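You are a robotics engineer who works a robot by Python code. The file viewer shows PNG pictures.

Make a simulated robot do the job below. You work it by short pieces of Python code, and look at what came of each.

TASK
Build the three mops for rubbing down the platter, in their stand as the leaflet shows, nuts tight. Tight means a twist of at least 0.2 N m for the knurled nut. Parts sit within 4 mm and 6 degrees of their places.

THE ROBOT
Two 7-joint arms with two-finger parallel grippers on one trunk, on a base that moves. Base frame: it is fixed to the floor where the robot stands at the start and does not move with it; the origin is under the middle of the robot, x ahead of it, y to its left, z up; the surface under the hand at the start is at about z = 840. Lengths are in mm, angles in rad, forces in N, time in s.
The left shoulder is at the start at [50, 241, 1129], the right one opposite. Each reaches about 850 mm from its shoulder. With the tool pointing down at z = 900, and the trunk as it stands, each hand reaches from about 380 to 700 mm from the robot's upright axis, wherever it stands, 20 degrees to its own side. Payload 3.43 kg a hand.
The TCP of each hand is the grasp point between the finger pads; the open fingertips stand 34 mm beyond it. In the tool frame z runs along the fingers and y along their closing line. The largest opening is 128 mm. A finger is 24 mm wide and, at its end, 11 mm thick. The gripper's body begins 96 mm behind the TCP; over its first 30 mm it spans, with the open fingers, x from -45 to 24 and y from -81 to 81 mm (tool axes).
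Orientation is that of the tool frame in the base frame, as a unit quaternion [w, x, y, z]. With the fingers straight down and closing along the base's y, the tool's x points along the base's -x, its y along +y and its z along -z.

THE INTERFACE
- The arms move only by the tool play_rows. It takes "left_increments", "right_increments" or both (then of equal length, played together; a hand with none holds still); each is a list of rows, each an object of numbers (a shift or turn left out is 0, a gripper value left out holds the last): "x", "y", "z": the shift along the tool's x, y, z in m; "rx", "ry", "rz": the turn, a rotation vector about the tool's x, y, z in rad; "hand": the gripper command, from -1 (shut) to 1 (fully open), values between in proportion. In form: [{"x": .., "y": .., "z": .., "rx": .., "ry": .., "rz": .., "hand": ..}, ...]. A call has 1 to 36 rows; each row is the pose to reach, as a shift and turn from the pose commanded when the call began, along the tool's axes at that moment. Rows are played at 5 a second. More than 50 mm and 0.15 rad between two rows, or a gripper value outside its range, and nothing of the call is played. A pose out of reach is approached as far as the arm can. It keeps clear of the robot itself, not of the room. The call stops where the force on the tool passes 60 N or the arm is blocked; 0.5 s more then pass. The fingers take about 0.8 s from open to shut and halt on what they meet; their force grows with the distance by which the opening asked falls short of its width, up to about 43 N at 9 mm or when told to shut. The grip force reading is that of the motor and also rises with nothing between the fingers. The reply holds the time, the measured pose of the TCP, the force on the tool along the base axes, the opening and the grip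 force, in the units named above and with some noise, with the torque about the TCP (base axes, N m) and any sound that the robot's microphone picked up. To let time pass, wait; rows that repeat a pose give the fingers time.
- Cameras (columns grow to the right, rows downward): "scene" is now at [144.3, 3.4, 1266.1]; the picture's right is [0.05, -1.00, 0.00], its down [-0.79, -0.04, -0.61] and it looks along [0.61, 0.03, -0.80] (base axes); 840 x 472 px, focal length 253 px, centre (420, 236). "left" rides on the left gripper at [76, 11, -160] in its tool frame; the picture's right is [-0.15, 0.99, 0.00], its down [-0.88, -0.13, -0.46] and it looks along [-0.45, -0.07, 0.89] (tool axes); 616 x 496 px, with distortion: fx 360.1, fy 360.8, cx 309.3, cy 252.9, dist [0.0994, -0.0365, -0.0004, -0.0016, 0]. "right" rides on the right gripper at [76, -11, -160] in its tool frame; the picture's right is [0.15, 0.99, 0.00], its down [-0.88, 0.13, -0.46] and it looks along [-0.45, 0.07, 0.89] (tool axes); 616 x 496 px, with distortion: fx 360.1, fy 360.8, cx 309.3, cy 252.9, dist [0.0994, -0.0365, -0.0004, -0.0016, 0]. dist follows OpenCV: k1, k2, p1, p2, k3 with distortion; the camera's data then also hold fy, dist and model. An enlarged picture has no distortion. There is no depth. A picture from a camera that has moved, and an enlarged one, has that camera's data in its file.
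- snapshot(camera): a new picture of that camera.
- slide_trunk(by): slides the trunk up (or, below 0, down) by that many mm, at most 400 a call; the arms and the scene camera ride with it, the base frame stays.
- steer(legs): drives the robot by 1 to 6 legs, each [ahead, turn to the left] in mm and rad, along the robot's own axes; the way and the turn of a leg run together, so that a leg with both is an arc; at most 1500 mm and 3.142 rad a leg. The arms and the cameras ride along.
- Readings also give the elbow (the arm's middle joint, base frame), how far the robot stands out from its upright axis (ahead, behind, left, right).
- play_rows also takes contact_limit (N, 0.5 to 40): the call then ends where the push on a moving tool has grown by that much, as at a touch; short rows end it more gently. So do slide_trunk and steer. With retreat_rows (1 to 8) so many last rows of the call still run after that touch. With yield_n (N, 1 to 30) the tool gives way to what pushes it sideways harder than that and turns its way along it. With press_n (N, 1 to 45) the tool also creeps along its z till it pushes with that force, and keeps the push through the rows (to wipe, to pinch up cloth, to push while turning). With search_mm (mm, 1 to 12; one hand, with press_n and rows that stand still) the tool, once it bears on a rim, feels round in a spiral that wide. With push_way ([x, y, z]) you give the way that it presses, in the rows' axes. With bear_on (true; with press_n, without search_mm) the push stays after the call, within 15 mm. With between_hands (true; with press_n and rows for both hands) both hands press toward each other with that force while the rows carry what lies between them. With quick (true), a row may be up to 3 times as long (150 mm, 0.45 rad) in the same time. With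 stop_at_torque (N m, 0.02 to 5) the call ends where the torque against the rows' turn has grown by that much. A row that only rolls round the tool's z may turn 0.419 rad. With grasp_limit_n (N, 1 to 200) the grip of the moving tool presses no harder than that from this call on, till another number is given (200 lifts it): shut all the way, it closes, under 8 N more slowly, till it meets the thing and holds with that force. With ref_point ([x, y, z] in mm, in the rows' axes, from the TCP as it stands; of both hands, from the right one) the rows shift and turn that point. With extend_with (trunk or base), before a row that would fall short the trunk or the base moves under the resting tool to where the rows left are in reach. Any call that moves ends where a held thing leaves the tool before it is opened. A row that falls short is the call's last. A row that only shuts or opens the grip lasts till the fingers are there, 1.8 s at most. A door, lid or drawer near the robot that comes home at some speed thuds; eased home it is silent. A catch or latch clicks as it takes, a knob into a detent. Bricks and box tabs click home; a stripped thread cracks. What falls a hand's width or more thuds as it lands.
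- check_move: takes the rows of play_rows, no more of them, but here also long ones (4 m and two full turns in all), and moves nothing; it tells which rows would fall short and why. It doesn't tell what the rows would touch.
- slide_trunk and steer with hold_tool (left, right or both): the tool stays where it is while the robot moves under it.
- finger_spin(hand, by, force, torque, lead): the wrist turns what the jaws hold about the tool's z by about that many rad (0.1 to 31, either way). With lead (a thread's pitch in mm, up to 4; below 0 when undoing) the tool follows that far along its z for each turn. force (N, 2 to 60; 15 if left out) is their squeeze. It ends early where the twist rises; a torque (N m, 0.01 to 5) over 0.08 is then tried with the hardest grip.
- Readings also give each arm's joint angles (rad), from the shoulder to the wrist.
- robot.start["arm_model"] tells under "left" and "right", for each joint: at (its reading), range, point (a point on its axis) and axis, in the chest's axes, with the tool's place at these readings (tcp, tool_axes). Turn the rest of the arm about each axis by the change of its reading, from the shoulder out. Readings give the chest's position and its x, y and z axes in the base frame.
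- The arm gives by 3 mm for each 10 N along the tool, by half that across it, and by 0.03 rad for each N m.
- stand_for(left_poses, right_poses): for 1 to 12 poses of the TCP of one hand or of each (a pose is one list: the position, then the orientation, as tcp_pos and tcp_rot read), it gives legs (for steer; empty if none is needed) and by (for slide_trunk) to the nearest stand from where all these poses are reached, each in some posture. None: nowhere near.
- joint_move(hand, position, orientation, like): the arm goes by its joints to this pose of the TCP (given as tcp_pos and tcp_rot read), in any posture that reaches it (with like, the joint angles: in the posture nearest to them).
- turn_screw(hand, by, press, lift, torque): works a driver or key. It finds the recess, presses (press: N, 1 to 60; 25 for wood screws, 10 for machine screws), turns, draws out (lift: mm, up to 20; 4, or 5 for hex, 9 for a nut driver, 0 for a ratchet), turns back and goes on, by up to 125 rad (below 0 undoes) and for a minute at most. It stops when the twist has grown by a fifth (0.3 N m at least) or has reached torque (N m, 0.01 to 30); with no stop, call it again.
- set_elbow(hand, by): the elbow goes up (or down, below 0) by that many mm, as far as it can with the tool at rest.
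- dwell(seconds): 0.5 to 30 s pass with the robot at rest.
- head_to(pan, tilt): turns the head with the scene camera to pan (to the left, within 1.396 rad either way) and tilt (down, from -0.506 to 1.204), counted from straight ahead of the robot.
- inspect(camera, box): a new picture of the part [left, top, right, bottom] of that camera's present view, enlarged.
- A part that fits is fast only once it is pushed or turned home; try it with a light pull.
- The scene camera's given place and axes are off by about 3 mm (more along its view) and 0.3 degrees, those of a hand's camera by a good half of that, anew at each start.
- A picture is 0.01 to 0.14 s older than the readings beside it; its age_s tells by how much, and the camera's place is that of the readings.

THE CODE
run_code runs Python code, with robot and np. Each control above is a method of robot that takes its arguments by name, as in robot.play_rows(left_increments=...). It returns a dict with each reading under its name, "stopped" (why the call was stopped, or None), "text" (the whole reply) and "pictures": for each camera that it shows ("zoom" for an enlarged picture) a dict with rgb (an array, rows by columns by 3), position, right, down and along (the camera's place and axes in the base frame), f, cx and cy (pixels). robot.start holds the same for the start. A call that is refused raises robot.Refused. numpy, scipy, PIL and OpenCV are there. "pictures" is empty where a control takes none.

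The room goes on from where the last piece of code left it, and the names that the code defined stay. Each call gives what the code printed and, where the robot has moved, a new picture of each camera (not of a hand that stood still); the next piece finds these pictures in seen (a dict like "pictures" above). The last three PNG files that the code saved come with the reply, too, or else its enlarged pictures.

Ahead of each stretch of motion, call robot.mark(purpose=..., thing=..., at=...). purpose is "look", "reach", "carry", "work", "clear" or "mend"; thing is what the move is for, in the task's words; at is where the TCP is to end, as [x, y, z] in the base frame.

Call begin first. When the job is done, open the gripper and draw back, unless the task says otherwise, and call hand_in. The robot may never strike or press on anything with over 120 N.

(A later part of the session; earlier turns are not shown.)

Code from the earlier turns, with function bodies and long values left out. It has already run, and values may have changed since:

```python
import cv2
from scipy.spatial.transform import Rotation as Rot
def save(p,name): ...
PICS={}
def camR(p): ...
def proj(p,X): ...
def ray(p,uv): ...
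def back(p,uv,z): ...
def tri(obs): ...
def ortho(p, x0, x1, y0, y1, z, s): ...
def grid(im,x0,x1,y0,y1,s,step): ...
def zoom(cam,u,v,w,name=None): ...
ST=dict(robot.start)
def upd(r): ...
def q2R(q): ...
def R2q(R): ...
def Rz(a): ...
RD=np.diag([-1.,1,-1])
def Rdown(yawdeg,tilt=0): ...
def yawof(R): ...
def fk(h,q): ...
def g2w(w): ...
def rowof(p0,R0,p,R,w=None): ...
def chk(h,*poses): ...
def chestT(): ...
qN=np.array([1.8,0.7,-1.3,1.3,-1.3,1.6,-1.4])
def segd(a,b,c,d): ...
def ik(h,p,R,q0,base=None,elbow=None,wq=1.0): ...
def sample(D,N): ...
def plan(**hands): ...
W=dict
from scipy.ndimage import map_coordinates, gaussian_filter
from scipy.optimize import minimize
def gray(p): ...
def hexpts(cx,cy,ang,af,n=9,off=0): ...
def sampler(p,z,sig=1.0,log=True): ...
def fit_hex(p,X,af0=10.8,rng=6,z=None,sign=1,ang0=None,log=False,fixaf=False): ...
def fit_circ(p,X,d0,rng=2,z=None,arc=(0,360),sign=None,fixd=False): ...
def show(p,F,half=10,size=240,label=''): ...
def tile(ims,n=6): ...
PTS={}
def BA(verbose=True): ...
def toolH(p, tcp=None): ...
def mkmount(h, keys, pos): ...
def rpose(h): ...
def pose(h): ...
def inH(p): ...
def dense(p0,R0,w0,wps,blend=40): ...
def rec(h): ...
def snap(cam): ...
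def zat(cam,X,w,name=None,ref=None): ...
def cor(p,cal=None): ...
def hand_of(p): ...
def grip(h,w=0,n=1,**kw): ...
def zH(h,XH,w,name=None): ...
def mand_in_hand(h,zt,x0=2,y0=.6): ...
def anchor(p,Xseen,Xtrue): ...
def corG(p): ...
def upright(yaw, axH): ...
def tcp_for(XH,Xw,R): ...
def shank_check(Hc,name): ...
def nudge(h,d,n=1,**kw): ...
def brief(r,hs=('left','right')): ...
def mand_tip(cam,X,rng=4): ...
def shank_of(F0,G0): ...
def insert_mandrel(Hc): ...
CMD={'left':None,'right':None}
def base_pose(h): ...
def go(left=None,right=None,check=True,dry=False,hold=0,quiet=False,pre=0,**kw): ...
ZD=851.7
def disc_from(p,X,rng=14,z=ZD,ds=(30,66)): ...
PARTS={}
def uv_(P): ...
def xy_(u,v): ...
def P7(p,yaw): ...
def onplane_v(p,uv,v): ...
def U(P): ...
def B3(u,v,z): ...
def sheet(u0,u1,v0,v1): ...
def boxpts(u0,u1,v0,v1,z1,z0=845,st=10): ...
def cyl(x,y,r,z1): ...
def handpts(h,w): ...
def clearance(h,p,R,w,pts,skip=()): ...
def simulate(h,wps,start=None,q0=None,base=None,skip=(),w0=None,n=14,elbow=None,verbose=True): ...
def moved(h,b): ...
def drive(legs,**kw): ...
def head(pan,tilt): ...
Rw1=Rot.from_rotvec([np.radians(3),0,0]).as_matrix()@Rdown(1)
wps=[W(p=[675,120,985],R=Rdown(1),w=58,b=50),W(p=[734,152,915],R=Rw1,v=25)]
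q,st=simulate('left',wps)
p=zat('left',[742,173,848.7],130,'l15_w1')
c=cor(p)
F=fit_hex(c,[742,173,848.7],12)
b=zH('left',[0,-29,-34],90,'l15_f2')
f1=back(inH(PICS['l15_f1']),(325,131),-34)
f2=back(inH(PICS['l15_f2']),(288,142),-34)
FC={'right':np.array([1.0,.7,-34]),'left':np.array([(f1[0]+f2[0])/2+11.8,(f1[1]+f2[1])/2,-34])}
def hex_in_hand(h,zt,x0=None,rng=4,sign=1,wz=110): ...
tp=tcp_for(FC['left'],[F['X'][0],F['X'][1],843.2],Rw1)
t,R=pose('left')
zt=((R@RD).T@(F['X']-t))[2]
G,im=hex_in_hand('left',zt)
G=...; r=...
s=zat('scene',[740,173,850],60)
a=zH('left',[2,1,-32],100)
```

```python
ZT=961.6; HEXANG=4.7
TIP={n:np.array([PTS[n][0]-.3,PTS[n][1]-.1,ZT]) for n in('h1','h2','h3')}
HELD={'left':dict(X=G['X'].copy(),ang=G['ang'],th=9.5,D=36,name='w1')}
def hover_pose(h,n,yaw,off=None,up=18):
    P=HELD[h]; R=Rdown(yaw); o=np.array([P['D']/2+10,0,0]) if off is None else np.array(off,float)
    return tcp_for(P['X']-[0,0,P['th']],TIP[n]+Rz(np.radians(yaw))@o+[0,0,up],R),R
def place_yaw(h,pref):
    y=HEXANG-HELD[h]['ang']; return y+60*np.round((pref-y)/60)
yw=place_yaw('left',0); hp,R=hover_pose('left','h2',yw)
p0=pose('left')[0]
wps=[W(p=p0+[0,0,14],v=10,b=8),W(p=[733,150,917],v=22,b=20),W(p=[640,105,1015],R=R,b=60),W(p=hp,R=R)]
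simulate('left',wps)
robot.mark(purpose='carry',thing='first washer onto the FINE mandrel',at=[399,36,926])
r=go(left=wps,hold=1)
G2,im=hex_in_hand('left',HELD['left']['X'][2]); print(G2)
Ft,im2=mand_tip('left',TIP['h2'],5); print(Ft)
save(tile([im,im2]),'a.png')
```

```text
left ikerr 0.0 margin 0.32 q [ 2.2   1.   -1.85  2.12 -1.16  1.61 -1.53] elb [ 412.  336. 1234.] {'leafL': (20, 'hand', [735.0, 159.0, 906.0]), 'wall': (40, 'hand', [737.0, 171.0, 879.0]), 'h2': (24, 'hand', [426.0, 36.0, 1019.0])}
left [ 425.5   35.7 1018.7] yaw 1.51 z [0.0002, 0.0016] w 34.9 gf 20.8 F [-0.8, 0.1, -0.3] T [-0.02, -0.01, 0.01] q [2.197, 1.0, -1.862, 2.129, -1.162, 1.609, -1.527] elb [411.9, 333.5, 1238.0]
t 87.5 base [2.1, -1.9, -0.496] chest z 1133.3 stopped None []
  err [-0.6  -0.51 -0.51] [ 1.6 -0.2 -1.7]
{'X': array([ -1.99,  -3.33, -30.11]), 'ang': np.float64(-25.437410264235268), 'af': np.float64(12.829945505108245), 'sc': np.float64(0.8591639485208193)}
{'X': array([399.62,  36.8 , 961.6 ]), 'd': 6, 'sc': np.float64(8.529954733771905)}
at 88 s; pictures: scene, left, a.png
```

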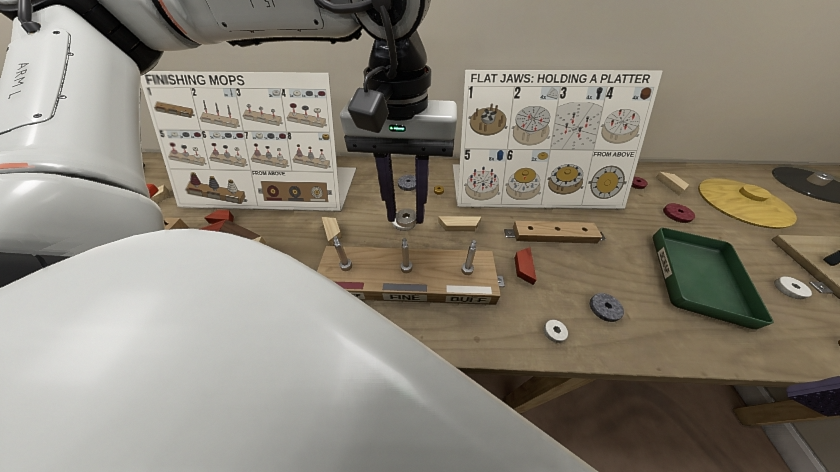

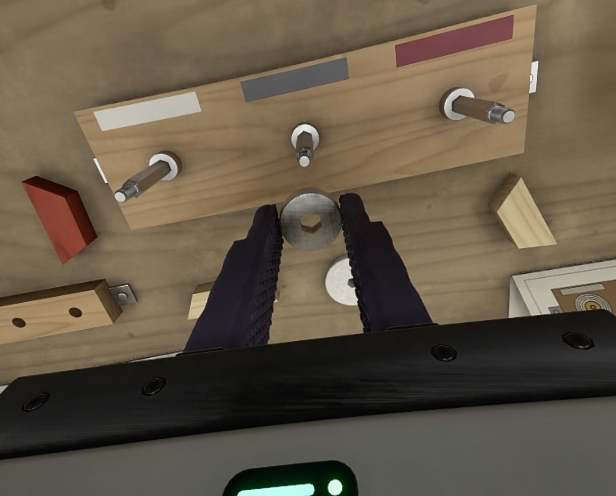

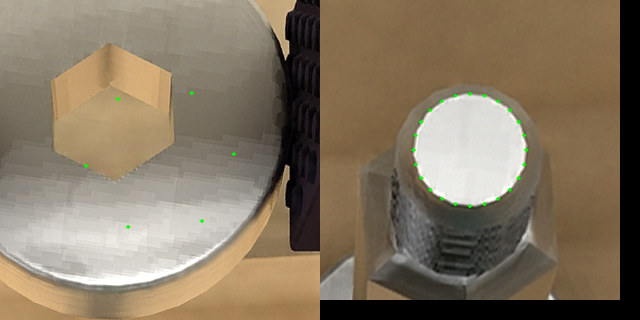

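```python
def csampler(p,z,sig):
    g=[gaussian_filter(p['rgb'][...,k].astype(float),sig) for k in range(3)]
    def S(x,y):
        uv=proj(p,np.stack([x,y,np.full_like(x,z)],-1))
        return np.stack([map_coordinates(a,[uv[...,1],uv[...,0]],order=1,mode='nearest') for a in g],-1)
    return S
def fit_hexc(p,X,af0=12.,rng=3,ang0=None,fixaf=False,edges=None,step=.4):
    z=X[2]; E=np.arange(6) if edges is None else np.array(edges)
    def score(d,n):
        d=d.reshape(d.shape[:-2]+(6,n,3))[...,E,:,:]
        m=d.reshape(d.shape[:-2]+(3,n//3,3)).mean(-2)
        return np.sqrt(np.linalg.norm(m,axis=-1)).mean((-1,-2))
    S=csampler(p,z,2.); best=[]
    gx,gy=np.meshgrid(np.arange(-rng,rng+.01,step),np.arange(-rng,rng+.01,step)); gx=gx.ravel()+X[0];gy=gy.ravel()+X[1]
    for ang in (np.arange(-30,30,5) if ang0 is None else ang0+np.array([-4,0,4])):
        xo,yo=hexpts(0,0,ang,af0,9,.45);xi,yi=hexpts(0,0,ang,af0,9,-.45)
        sc=score(S(gx[:,None]+xo,gy[:,None]+yo)-S(gx[:,None]+xi,gy[:,None]+yi),9); k=sc.argmax(); best.append((sc[k],gx[k],gy[k],ang))
    _,cx,cy,ang=max(best); v=np.array([cx,cy,ang,af0])
    for sig,dd in ((1.6,.3),(1.0,.12)):
        S=csampler(p,z,sig)
        def f(v):
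            af=af0 if fixaf else v[3]
            return -score(S(*hexpts(v[0],v[1],v[2],af,30,dd))-S(*hexpts(v[0],v[1],v[2],af,30,-dd)),30)
        v=minimize(f,v,method='Nelder-Mead',options=dict(initial_simplex=np.vstack([v,v+np.diag([.2,.2,2,.2])]),xatol=.003,fatol=1e-4)).x
    if fixaf: v[3]=af0
    return dict(X=np.array([v[0],v[1],z]),ang=float((v[2]+30)%60-30),af=float(v[3]),sc=float(-f(v)))
def held_check(h,update=True):
    P=HELD[h]; a=inH(zH(h,P['X'],110)); F=fit_hexc(a,P['X'],rng=2.5,ang0=P['ang'])
    Bm=fit_hexc(a,F['X']-[0,0,P['th']],rng=1.5,ang0=F['ang'],fixaf=True,edges=[0,5],step=.25)
    print('held',P['name'],'top',F['X'],'moved',(F['X']-P['X'])[:2],'ang %.1f af %.2f sc %.1f'%(F['ang'],F['af'],F['sc']),'bottom-top',(Bm['X']-F['X'])[:2],'sc %.1f'%Bm['sc'])
    if update and F['sc']>3 and abs(F['af']-12)<.3: P['X']=F['X'];P['ang']=F['ang']
    return F,Bm,[show(a,F,16,320),show(a,Bm,16,320)]
F,Bm,ims=held_check('left'); save(tile(ims),'a.png')
```

```text
held w1 top [  2.81   1.42 -30.11] moved [0. 0.] ang 4.4 af 11.97 sc 4.1 bottom-top [-0.22 -0.67] sc 2.9
at 88 s; pictures: a.png
```

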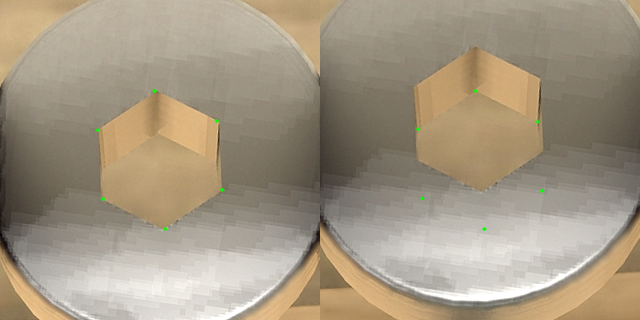

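```python
def frame(p,t,R):
    q=dict(p); q['position']=R.T@(p['position']-t)
    for k in('right','down','along'): q[k]=R.T@p[k]
    return q
def held_check(h,update=True,wz=110):
    P=HELD[h]; a=frame(inH(zH(h,P['X'],wz)),P['X'],P['R']); F=fit_hexc(a,np.zeros(3),rng=2.5,ang0=0)
    Bm=fit_hexc(a,F['X']-[0,0,P['th']],rng=1.5,ang0=F['ang'],fixaf=True,edges=P.get('far',[0,5]),step=.25)
    print('held',P['name'],'moved',F['X'][:2],'ang %.1f af %.2f sc %.1f'%(F['ang'],F['af'],F['sc']),'bottom-top',(Bm['X']-F['X'])[:2],'sc %.1f'%Bm['sc'])
    ims=[show(a,F,16,320),show(a,Bm,16,320)]
    if update and F['sc']>2.5 and abs(F['af']-12)<.3: P['X']=P['X']+P['R']@F['X'];P['R']=P['R']@Rz(np.radians(F['ang']))
    return F,Bm,ims
Rg=Rot.from_rotvec([.0565,0,0]).as_matrix()@Rz(np.radians(1.0))
HELD['left'].update(R=Rg.T@Rz(np.radians(2.87)),th=10.)
F,Bm,ims=held_check('left')
def place_R(h,pref):
    P=HELD[h]; Rh=Rz(np.radians(HEXANG))@P['R'].T; y=yawof(Rh@RD); k=np.round((pref-y)/60)
    return Rz(np.radians(60*k))@Rh@RD
def bottomH(h): P=HELD[h]; return P['X']-P['R'][:,2]*P['th']
SEAT={n:886.6 for n in TIP}
def thread_on(h,n,tip,R,limit=5):
    Bh=bottomH(h); CMD[h]=None
    top=np.array([tip[0],tip[1],ZT]); seat=np.array([tip[0],tip[1],SEAT[n]-3])
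    r=go(**{h:[W(p=tcp_for(Bh,top+[0,0,12],R),R=R,v=18,b=8),W(p=tcp_for(Bh,top+[0,0,4],R),v=6)]},quiet=True)
    CMD[h]=None; t,Rc=pose(h); d0=t+(Rc@RD)@Bh-top
    r=go(**{h:[W(p=t+[0,0,seat[2]-(top[2]+d0[2])],v=5)]},contact_limit=limit)
    t,Rc=pose(h); b=t+(Rc@RD)@Bh; print('before',d0,'bottom z %.1f'%b[2],'above seat %.1f'%(b[2]-SEAT[n]),'xy off',(b-top)[:2]); return b[2]-SEAT[n]
R=place_R('left',0); print(yawof(R),R[:,2])
gap=thread_on('left','h2',Ft['X'],R)
s=zat('scene',TIP['h2']-[0,0,50],120); a=zH('left',HELD['left']['X'],160); save(tile([s['rgb'],a['rgb']]),'a.png')
```

```text
held w1 moved [-0.01 -0.05] ang -0.1 af 12.03 sc 4.1 bottom-top [0.   0.03] sc 2.8
2.902146484591726 [-0.    0.06 -1.  ]
left [397.1  33.2 927.8] yaw 2.96 z [-0.0035, 0.0574] w 34.9 gf 20.2 F [0.0, 1.0, 0.1] T [0.05, 0.0, 0.0] q [2.059, 0.942, -1.997, 2.267, -1.353, 1.435, -1.349] elb [431.0, 311.3, 1218.5]
t 92.8 base [2.1, -1.9, -0.496] chest z 1132.3 stopped stopped in row 17 (left hand): the force on the tool changed by as much as was asked; the commanded pose now lies on the row's line, as far along as the tool got ["stopped in row 17 (left hand): the force on the tool changed by as much as was asked; the commanded pose now lies on the row's line, as far along as the tool got"]
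before [2.02 0.29 5.61] bottom z 887.8 above seat 1.2 xy off [ 0.09 -0.35]
at 93 s; pictures: scene, left, a.png
```

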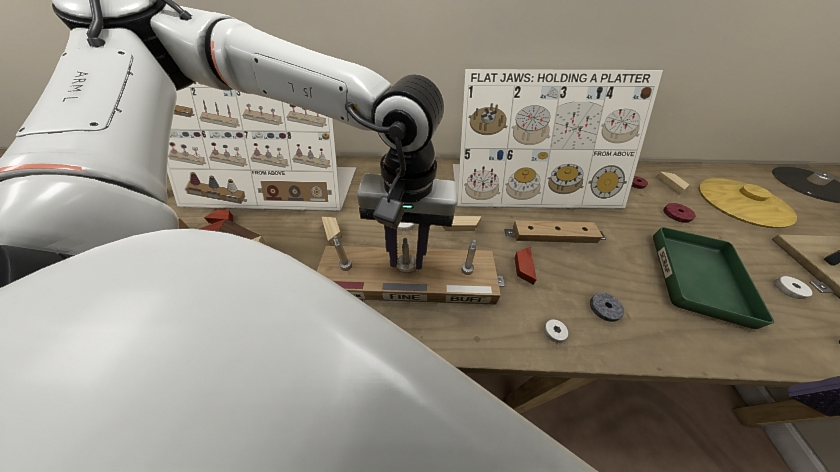

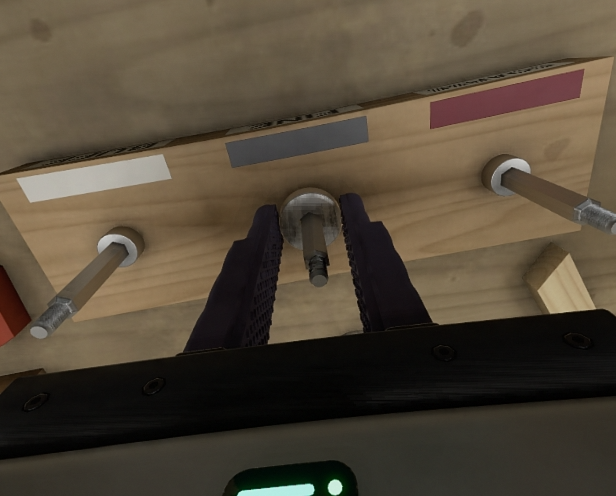

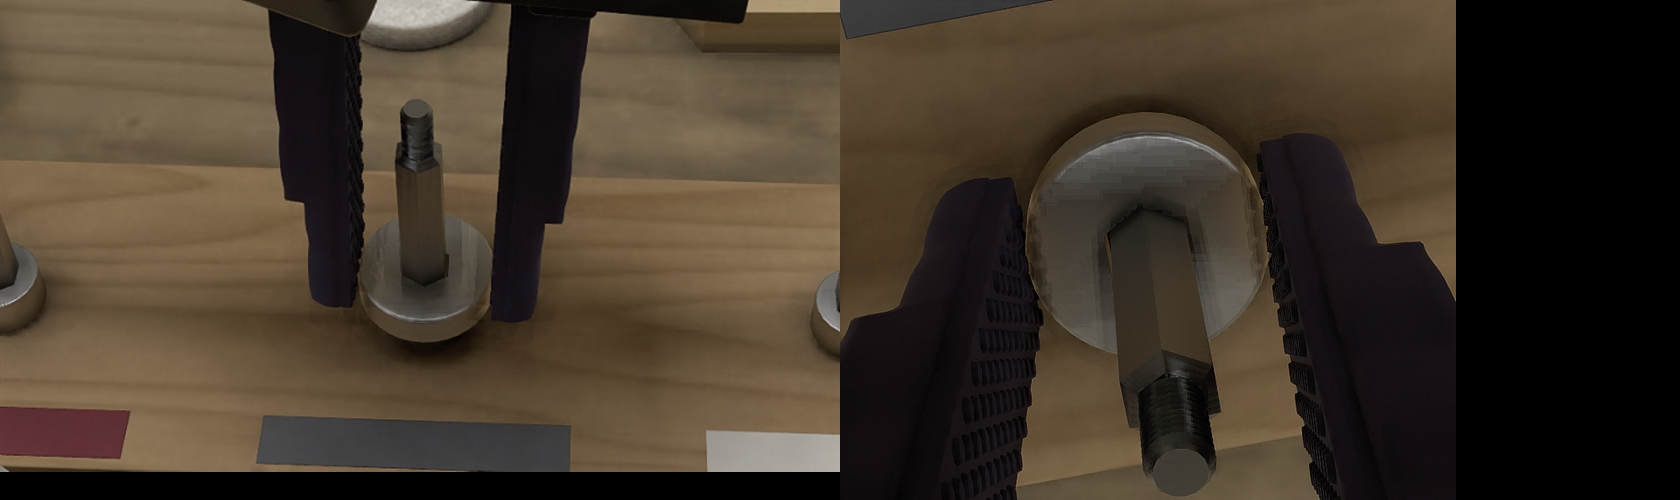

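```python
def release(h,n,extra=14):
    P=HELD.pop(h); r=grip(h,P['D']+extra); CMD[h]=None; SEAT[n]+=P['th']; return P
def up_from(h,dx=0):
    t,R=pose(h); return W(p=[t[0]+dx,t[1],ZT+34+22],R=Rdown(yawof(R)),v=32,b=18)
def rob(p,yaw,b=None):
    x,y,a=(b or ST['robot x, y, heading'])[:3]; return Rz(a)@np.array(p,float)+[x,y,0],Rdown(yaw+np.degrees(a))
def arcs(legs,b=None):
    x,y,a=(b or ST['robot x, y, heading'])[:3]; out=[]
    for d,t in legs:
        for i in range(20):
            x+=d/20*np.cos(a+t/40);y+=d/20*np.sin(a+t/40);a+=t/20; out.append((x,y,a))
    return out
BODY_HI=np.array([(x,s*y) for s in(-1,1) for x,y in[(120,175),(60,190),(-100,195),(-200,195),(-280,150),(-280,0),(140,0)]],float)
BODY_LO=np.vstack([BODY_HI,[(195,187),(195,-187),(195,80),(195,-80)]])
LEGS=np.array([(u,v) for u in(288,338) for v0 in(-1383,-435,515) for v in(v0,v0+25,v0+50)],float)
def drive_check(legs,b=None):
    tr=arcs(legs,b); e=1e9;l=1e9
    for x,y,a in tr:
        Q=Rz(a)[:2,:2]; hi=uv_((BODY_HI@Q.T+[x,y]).T); e=min(e,242-hi[0].max())
        xy=np.array([xy_(*q) for q in LEGS])-[x,y]; loc=xy@Q
        d=np.hypot(np.maximum(np.maximum(loc[:,0]-195,-280-loc[:,0]),0),np.maximum(abs(loc[:,1])-195,0)); l=min(l,d.min())
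    x,y,a=tr[-1]; print('end',round(x),round(y),round(a,3),'uv',uv_([x,y]).round(),'edge gap %.0f leg gap %.0f'%(e,l)); return (x,y,a,ST['chest position'][2])
robot.mark(purpose='clear',thing='first washer',at=[480,100,1070])
release('left','h2')
tp,tR=rob([390,300,1070],25)
r=go(left=[up_from('left'),W(p=tp,R=tR,w=84)])
s=zat('scene',TIP['h2']-[0,0,50],120); save(s,'a.png')
legsT1=[[-60,-1.06],[700,0],[60,1.28]]
bT1=drive_check(legsT1)
for h,X,yaw in(('right',[471,-1105,876],-85),('left',[665,-601,877],0),('left',[665,-601,877],-25)):
    q,e,pts,m=ik(h,X,Rdown(yaw),qN,base=bT1,elbow=1160); cl=clearance(h,np.array(X,float),Rdown(yaw),70,pts); print(h,yaw,q,round(e,1),round(m,2),{k:(round(v[0]),v[1]) for k,v in cl.items() if v[0]<120})
```

```text
left [ 488.1   79.3 1069.5] yaw -3.46 z [0.0015, -0.0062] w 83.8 gf 0.0 F [-0.2, 0.3, 0.9] T [0.01, 0.03, 0.02] q [2.232, 1.079, -1.812, 1.902, -1.166, 1.792, -1.871] elb [402.7, 357.8, 1230.8]
t 95.4 base [2.1, -1.9, -0.496] chest z 1133.3 stopped None []
  err [ 0.22  2.96 -0.5 ] [-6.2 -1.5 -0.7]
end 17 -697 -0.276 uv [ -39. -696.] edge gap 41 leg gap 144
right -85 [ 1.69  0.71 -1.84  1.36 -1.44  1.41 -1.3 ] 0.0 0.6 {'jig': (81, 'hand'), 'jigpost': (105, 'hand')}
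left 0 [ 1.68  0.55 -1.87  1.05 -1.36  1.41 -2.4 ] 0.0 0.6 {'leafR': (52, 'hand'), 'jig': (115, 'hand'), 'tray': (35, 'hand')}
left -25 [ 1.68  0.55 -1.87  1.05 -1.36  1.41 -2.83] 0.0 0.17 {'leafR': (62, 'hand'), 'jig': (117, 'hand'), 'tray': (18, 'hand')}
at 95 s; pictures: scene, left, a.png
```

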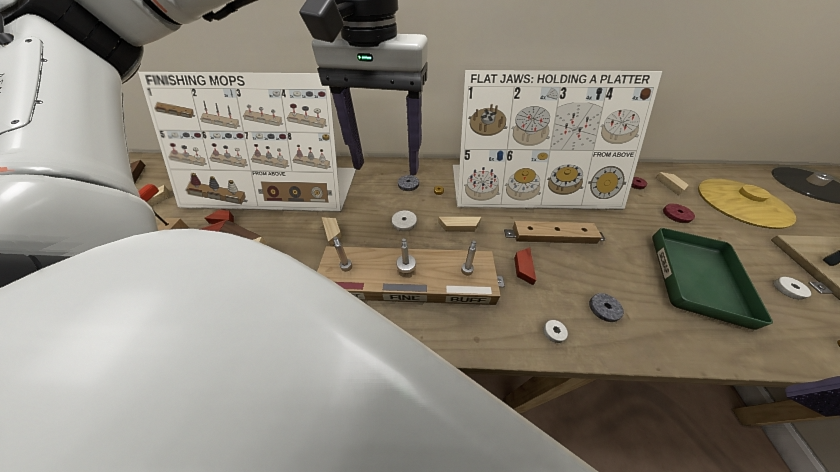

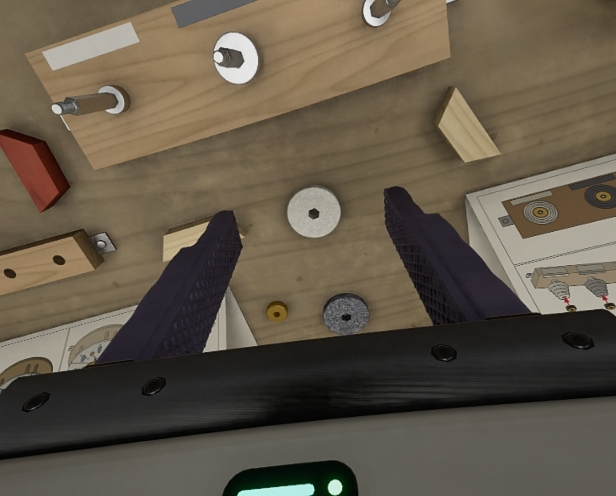

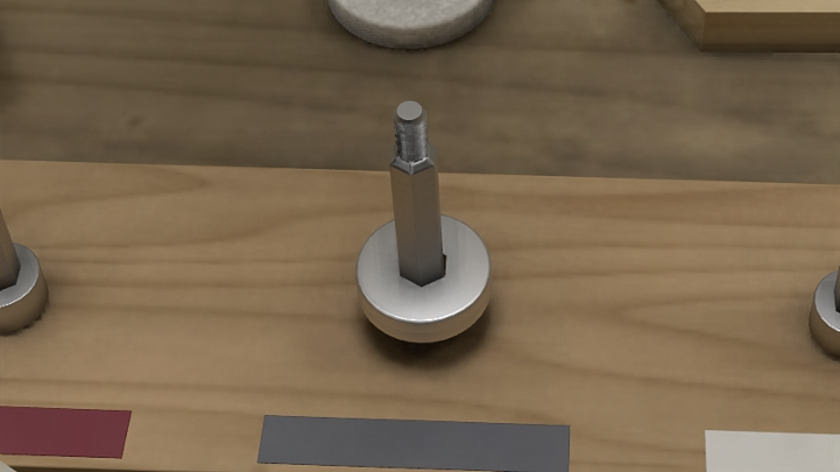

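```python
G,im=mand_tip('scene',TIP['h2'],6); print('h2 tip',G['X']-TIP['h2'],G['sc'])
robot.mark(purpose='reach',thing='second washer',at=[471,-1105,876])
head(-.15,.8)
r=drive(legsT1[:1])
PICS['s16']=snap('scene')
```

```text
h2 tip [0.01 0.23 0.  ] 5.055809316250382
left [ 285.4 -330.9 1069.5] yaw -62.69 z [-0.0012, -0.0043] w 83.8 gf 0.1 F [-0.2, -0.4, -0.2] T [-0.04, 0.01, -0.01] q [2.231, 1.075, -1.81, 1.904, -1.168, 1.794, -1.868] elb [481.6, -114.9, 1230.9]
right [-221.  -268.5 1059.4] yaw -177.97 z [-0.0007, 0.0001] w 62.0 gf 0.0 F [-0.1, 0.7, -0.4] T [0.03, 0.04, 0.02] q [2.192, 0.951, -1.644, 2.215, -1.019, 1.698, -0.279] elb [-503.1, -178.6, 1245.4]
t 99.7 base [-31.5, 49.3, -1.529] chest z 1133.9 stopped None []
stands out [441.0, 280.0, 571.0, 542.0]
at 100 s; pictures: scene, right, left, 442_zoom.png
```

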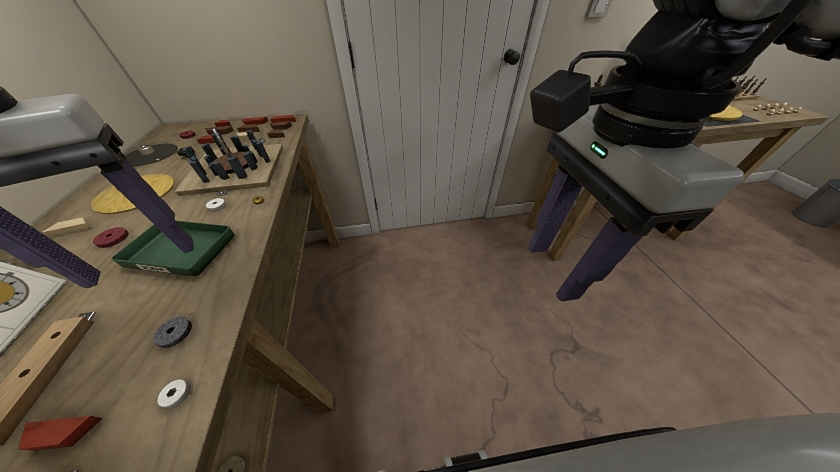

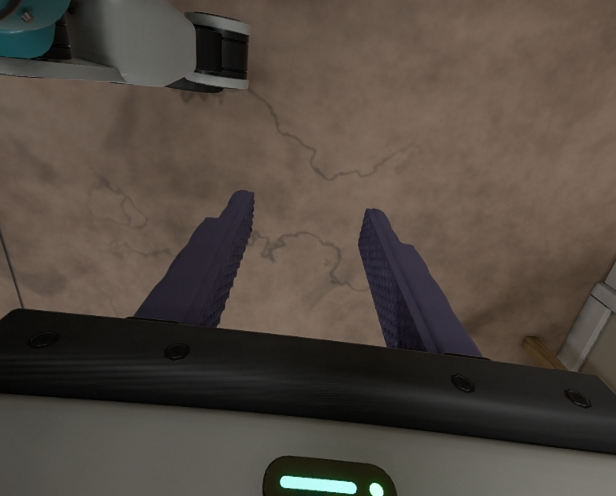

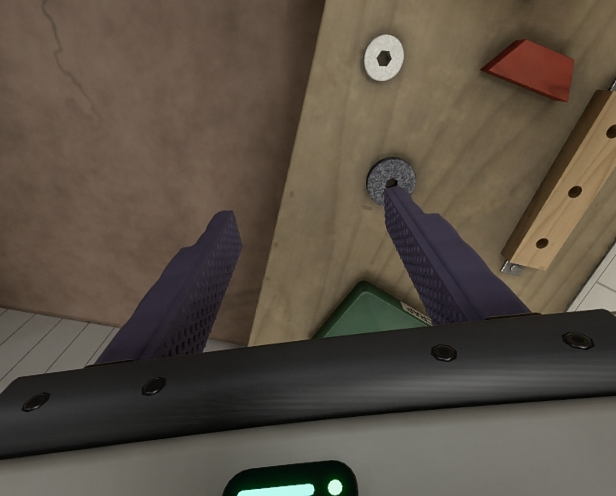

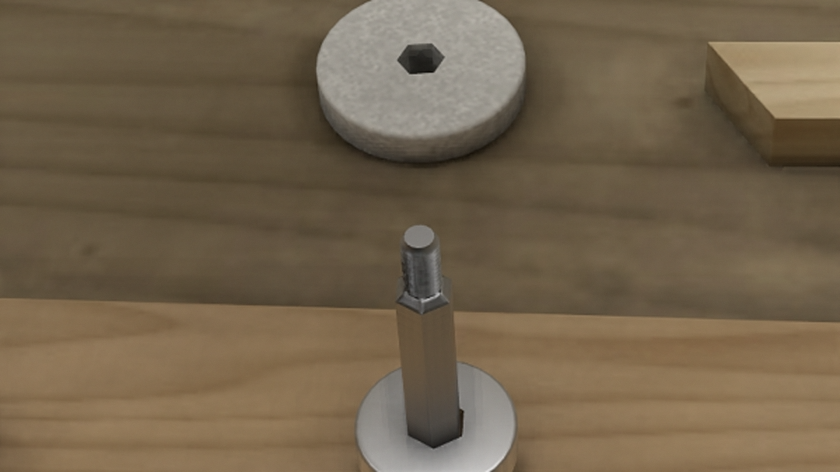

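```python
a=zoom('scene',232,440,120); b=zoom('scene',215,150,170,'s16_far'); b['cam']='scene'; save(np.vstack([a['rgb'],b['rgb']]),'a.png')
c=cor(PICS['s16']); print([(z,uv_(back(c,(232,465),z)).round()) for z in (0,200,400,600,780,841)])
print('other table',uv_(back(c,(553,260),0)),uv_(back(c,(530,228),0)),'door',uv_(back(c,(380,232),0)),uv_(back(c,(490,218),0)))
```

```text
[(0, array([ 651., -273.])), (200, array([ 543., -245.])), (400, array([ 435., -217.])), (600, array([ 327., -189.])), (780, array([ 229., -163.])), (841, array([ 196., -155.]))]
other table [-1075.    -943.54] [-1073.86 -1247.23] door [    2.83 -1416.32] [ -829.66 -1406.59]
at 100 s; pictures: a.png
```

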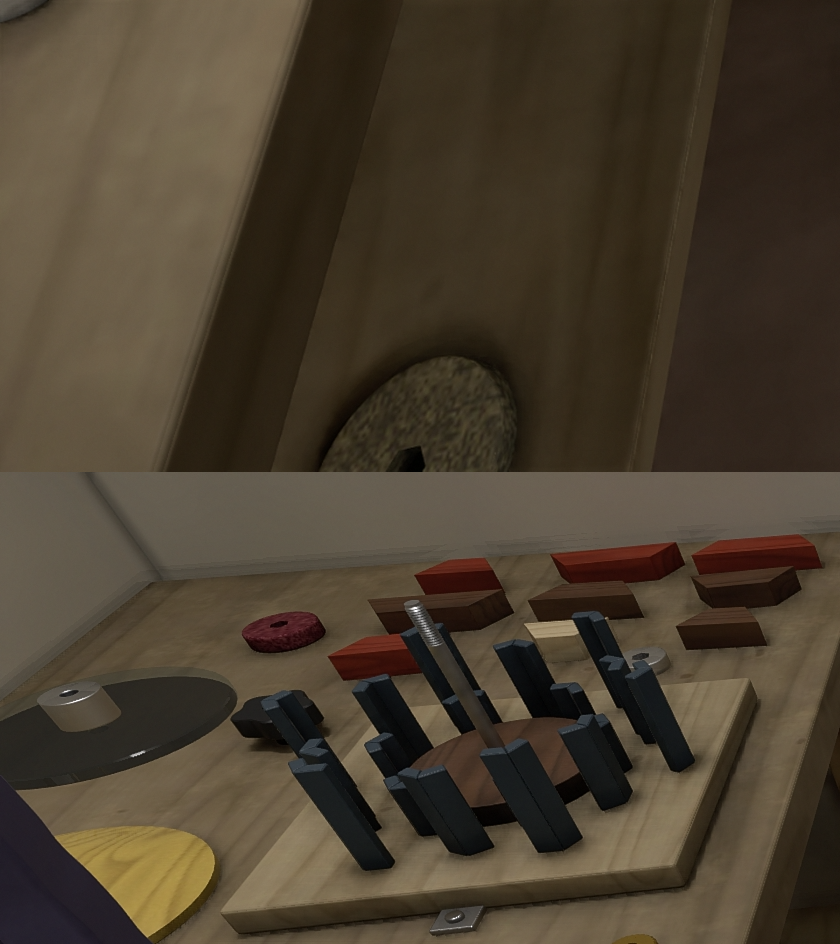

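```python
PICS['s16_under']=a; a['cam']='scene'
robot.mark(purpose='look',thing='third washer',at=[471,-1105,876])
head(.35,1.15)
PICS['s17']=snap('scene')
save(np.clip(PICS['s17']['rgb'].astype(float)**.75*4.6,0,255).astype(np.uint8),'a.png')
```

```text
at 101 s; pictures: scene, a.png
```

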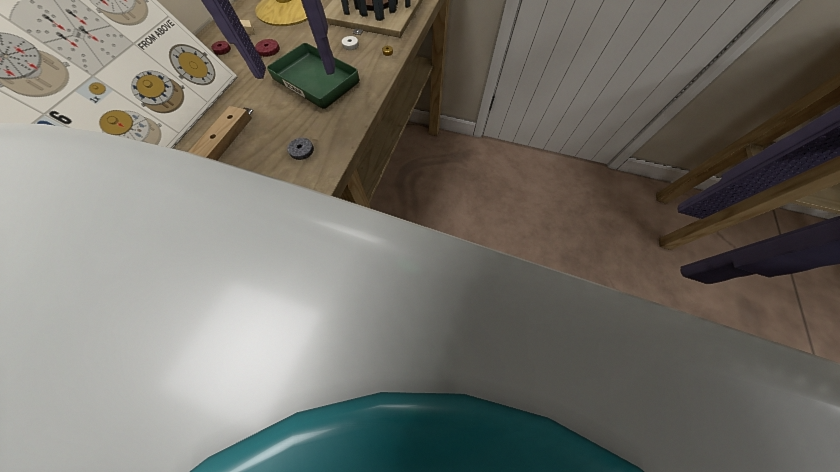

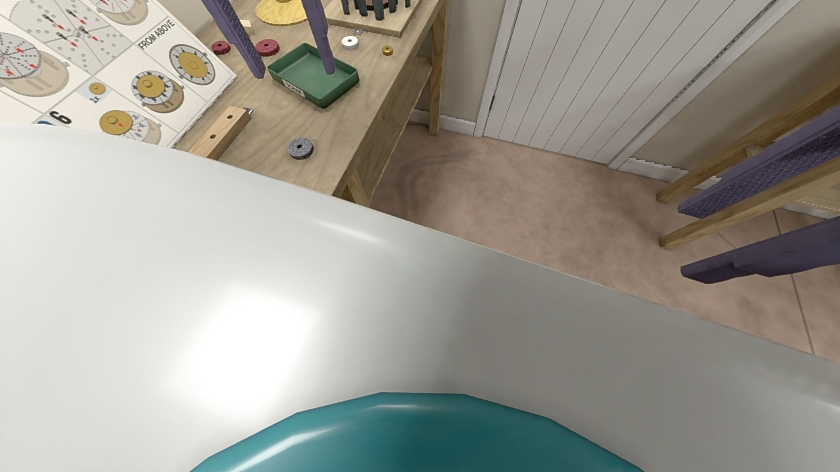

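```python
c17=cor(PICS['s17']); a=zoom('scene',390,130,220,'s17z'); a['cam']='scene'
save(np.clip(a['rgb'].astype(float)**.7*6.5,0,255).astype(np.uint8),'a.png')
print('shelf at far leg',U(onplane_v(c17,(431,66),-1333)),U(onplane_v(cor(PICS['s16']),(310,186),-1333)))
cu=cor(PICS['s16_under'])
for z in (400,500,560,620): print(z,'edge',U(back(cu,(715,0),z)),U(back(cu,(640,472),z)),'disc',U(back(cu,(410,465),z+12)),np.linalg.norm(back(cu,(450,356),z+12)-back(cu,(410,465),z+12))*2)
b=cv2.resize(PICS['s16']['rgb'][120:472,180:400],None,fx=2.5,fy=2.5,interpolation=cv2.INTER_CUBIC); save(np.clip(b.astype(float)**.7*6.5,0,255).astype(np.uint8),'b.png')
```

```text
shelf at far leg [  345. -1333.   444.] [  329. -1333.   495.]
400 edge [ 355. -337.  400.] [ 351. -187.  400.] disc [ 428. -204.  412.] 59.69695879760278
500 edge [ 310. -309.  500.] [ 307. -177.  500.] disc [ 374. -191.  512.] 52.85149993576178
560 edge [ 283. -293.  560.] [ 280. -170.  560.] disc [ 342. -183.  572.] 48.74422461865715
620 edge [ 256. -276.  620.] [ 253. -164.  620.] disc [ 309. -176.  632.] 44.63694930155247
at 101 s; pictures: a.png, b.png
```

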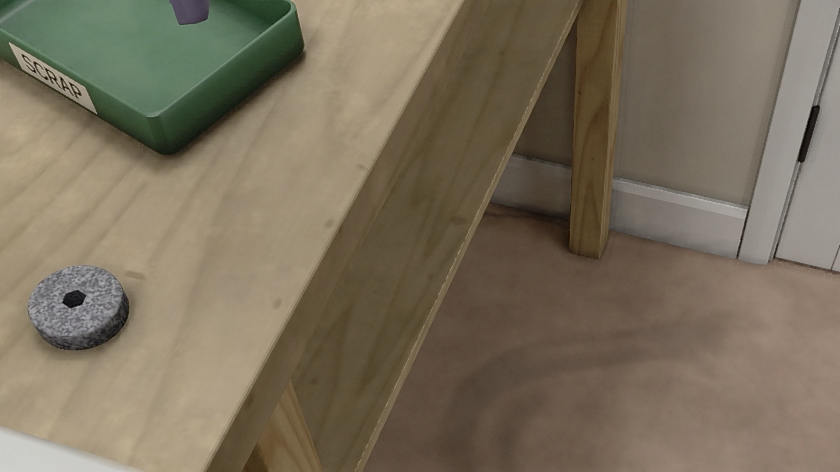

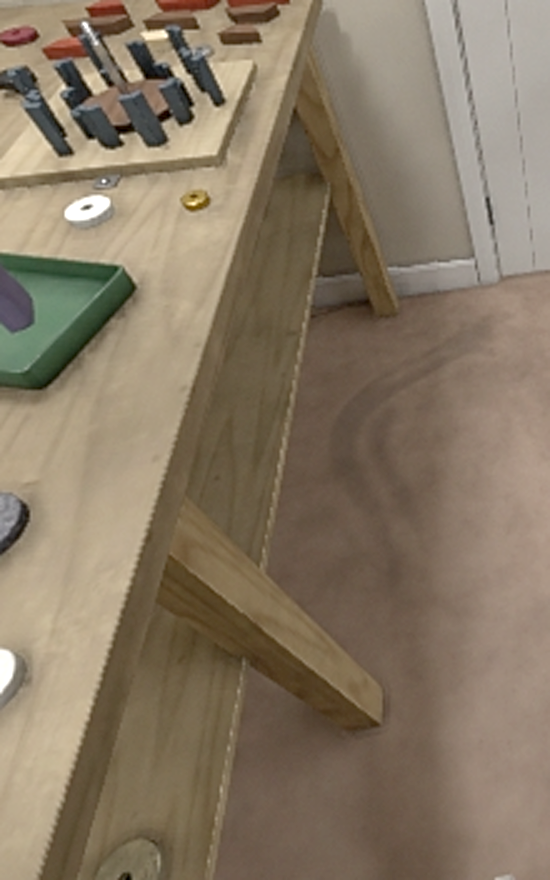

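```python
robot.mark(purpose='reach',thing='second washer',at=[471,-1105,876])
head(-.15,.8)
legs=[[30,-.05],[690,0],[60,1.30]]
bT1=drive_check(legs)
r=drive(legs)
PICS['s18']=snap('scene'); PICS['l18']=snap('left'); PICS['r18']=snap('right')
```

```text
end -3 -716 -0.279 uv [ -61. -713.] edge gap 59 leg gap 157
left [ 451.8 -532.8 1068.6] yaw 10.01 z [0.006, -0.0014] w 83.8 gf 0.1 F [-0.4, -0.1, -0.2] T [0.04, -0.03, 0.0] q [2.229, 1.079, -1.808, 1.906, -1.168, 1.794, -1.866] elb [301.1, -282.5, 1229.5]
right [ 242.6 -997.6 1059.4] yaw -105.44 z [-0.0023, 0.0006] w 62.0 gf 0.1 F [0.2, -0.1, -0.1] T [-0.01, 0.01, -0.01] q [2.19, 0.949, -1.642, 2.215, -1.019, 1.698, -0.278] elb [74.7, -1243.6, 1248.7]
t 110.1 base [-4.4, -718.0, -0.268] chest z 1133.8 stopped None []
stands out [440.0, 280.0, 572.0, 542.0]
at 110 s; pictures: scene, right, left
```

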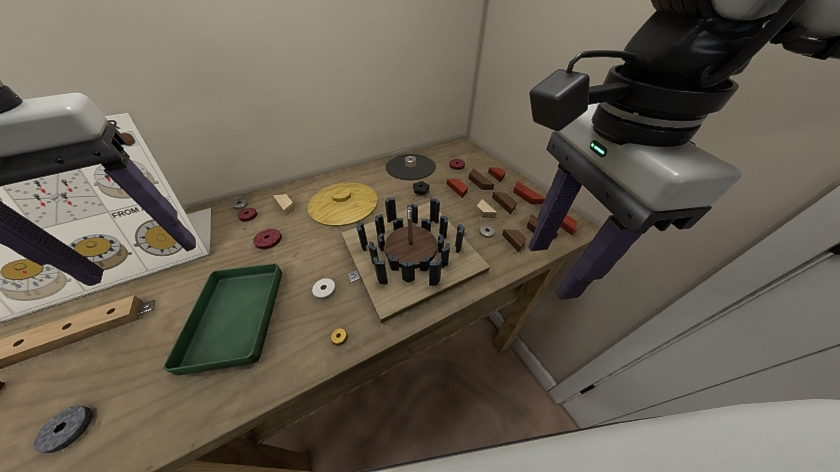

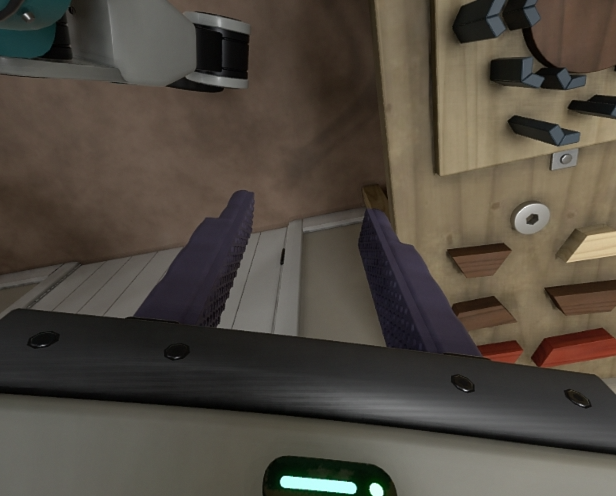

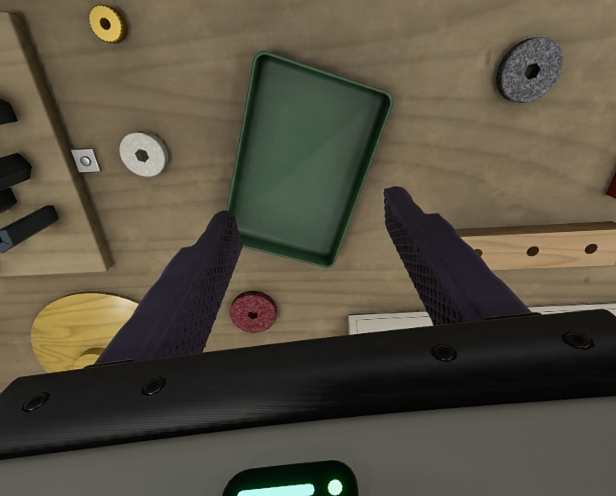

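```python
c18=cor(PICS['s18']); ZW=849.7; ims=[]
for n,uv,z in [('w3',(239,203),ZW),('w2',(487,231),ZW),('Ra',(247,213),ZD),('Rb',(267,237),ZD),('Rc',(457,163),ZD),('Wd',(323,287),ZD)]:
    X=back(c18,uv,z); p=zat('scene',X,120,'s18_'+n); F=fit_hexc(cor(p),X,rng=5); PARTS[n]=F; print(n,F,uv_(F['X'])); ims.append(show(cor(p),F,36,300,n))
for cam,n in(('right','w2'),('left','Rb'),('left','Wd')):
    p=zat(cam,PARTS[n]['X'],110); F=fit_hexc(cor(p),PARTS[n]['X'],rng=5); print(cam,n,F); ims.append(show(cor(p),F,36,300,n))
save(tile(ims,5),'a.png'); a=zoom('scene',235,205,140,'s18_w3z'); a['cam']='scene'; save(a,'b.png')
o=grid(ortho(c18,300,950,-1400,-400,842,1.3),300,950,-1400,-400,1.3,50); save(o,'c.png')
print('leaflet',U(back(c18,(209,257),843)),U(back(c18,(211,209),843)),U(onplane_v(c18,(128,113),-530)),'wall',U(back(c18,(215,197),841)),U(back(c18,(330,170),841)))
```

```text
w3 {'X': array([ 840.67, -529.57,  849.7 ]), 'ang': 22.476179379398857, 'af': 11.860495421010075, 'sc': 3.9392351097281573} [ 795.49 -595.29]
w2 {'X': array([  473.59, -1095.34,   849.7 ]), 'ang': -15.752550432501447, 'af': 11.865219655696237, 'sc': 4.952403907701516} [  384.22 -1129.8 ]
Ra {'X': array([ 781.74, -551.17,  851.7 ]), 'ang': -25.078308325080123, 'af': 11.846052938422966, 'sc': 3.7270531534261093} [ 735.02 -612.09]
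Rb {'X': array([ 664.43, -599.07,  851.7 ]), 'ang': -9.805174478318257, 'af': 11.891423532023769, 'sc': 4.334222606092059} [ 614.25 -650.43]
Rc {'X': array([  781.49, -1184.28,   851.7 ]), 'ang': -7.841030552210579, 'af': 11.804186705019337, 'sc': 3.0079539296944686} [  683.99 -1243.14]
Wd {'X': array([ 466.2 , -701.95,  851.7 ]), 'ang': 14.552565482401299, 'af': 11.902164259637608, 'sc': 7.247569890112105} [ 408.4  -737.08]
right w2 {'X': array([  471.07, -1097.97,   849.7 ]), 'ang': -15.472699297213392, 'af': 11.900768932336131, 'sc': 7.250044348572164}
left Rb {'X': array([ 662.41, -598.18,  851.7 ]), 'ang': -10.30387368832454, 'af': 11.94332864592863, 'sc': 5.3218354738603}
left Wd {'X': array([ 465.16, -700.68,  851.7 ]), 'ang': 14.575619081884462, 'af': 11.929482222577676, 'sc': 9.352251897212705}
leaflet [ 618. -527.  843.] [ 812. -524.  843.] [ 759. -530. 1109.] wall [ 873. -531.  841.] [ 859. -861.  841.]
at 110 s; pictures: a.png, b.png, c.png
```

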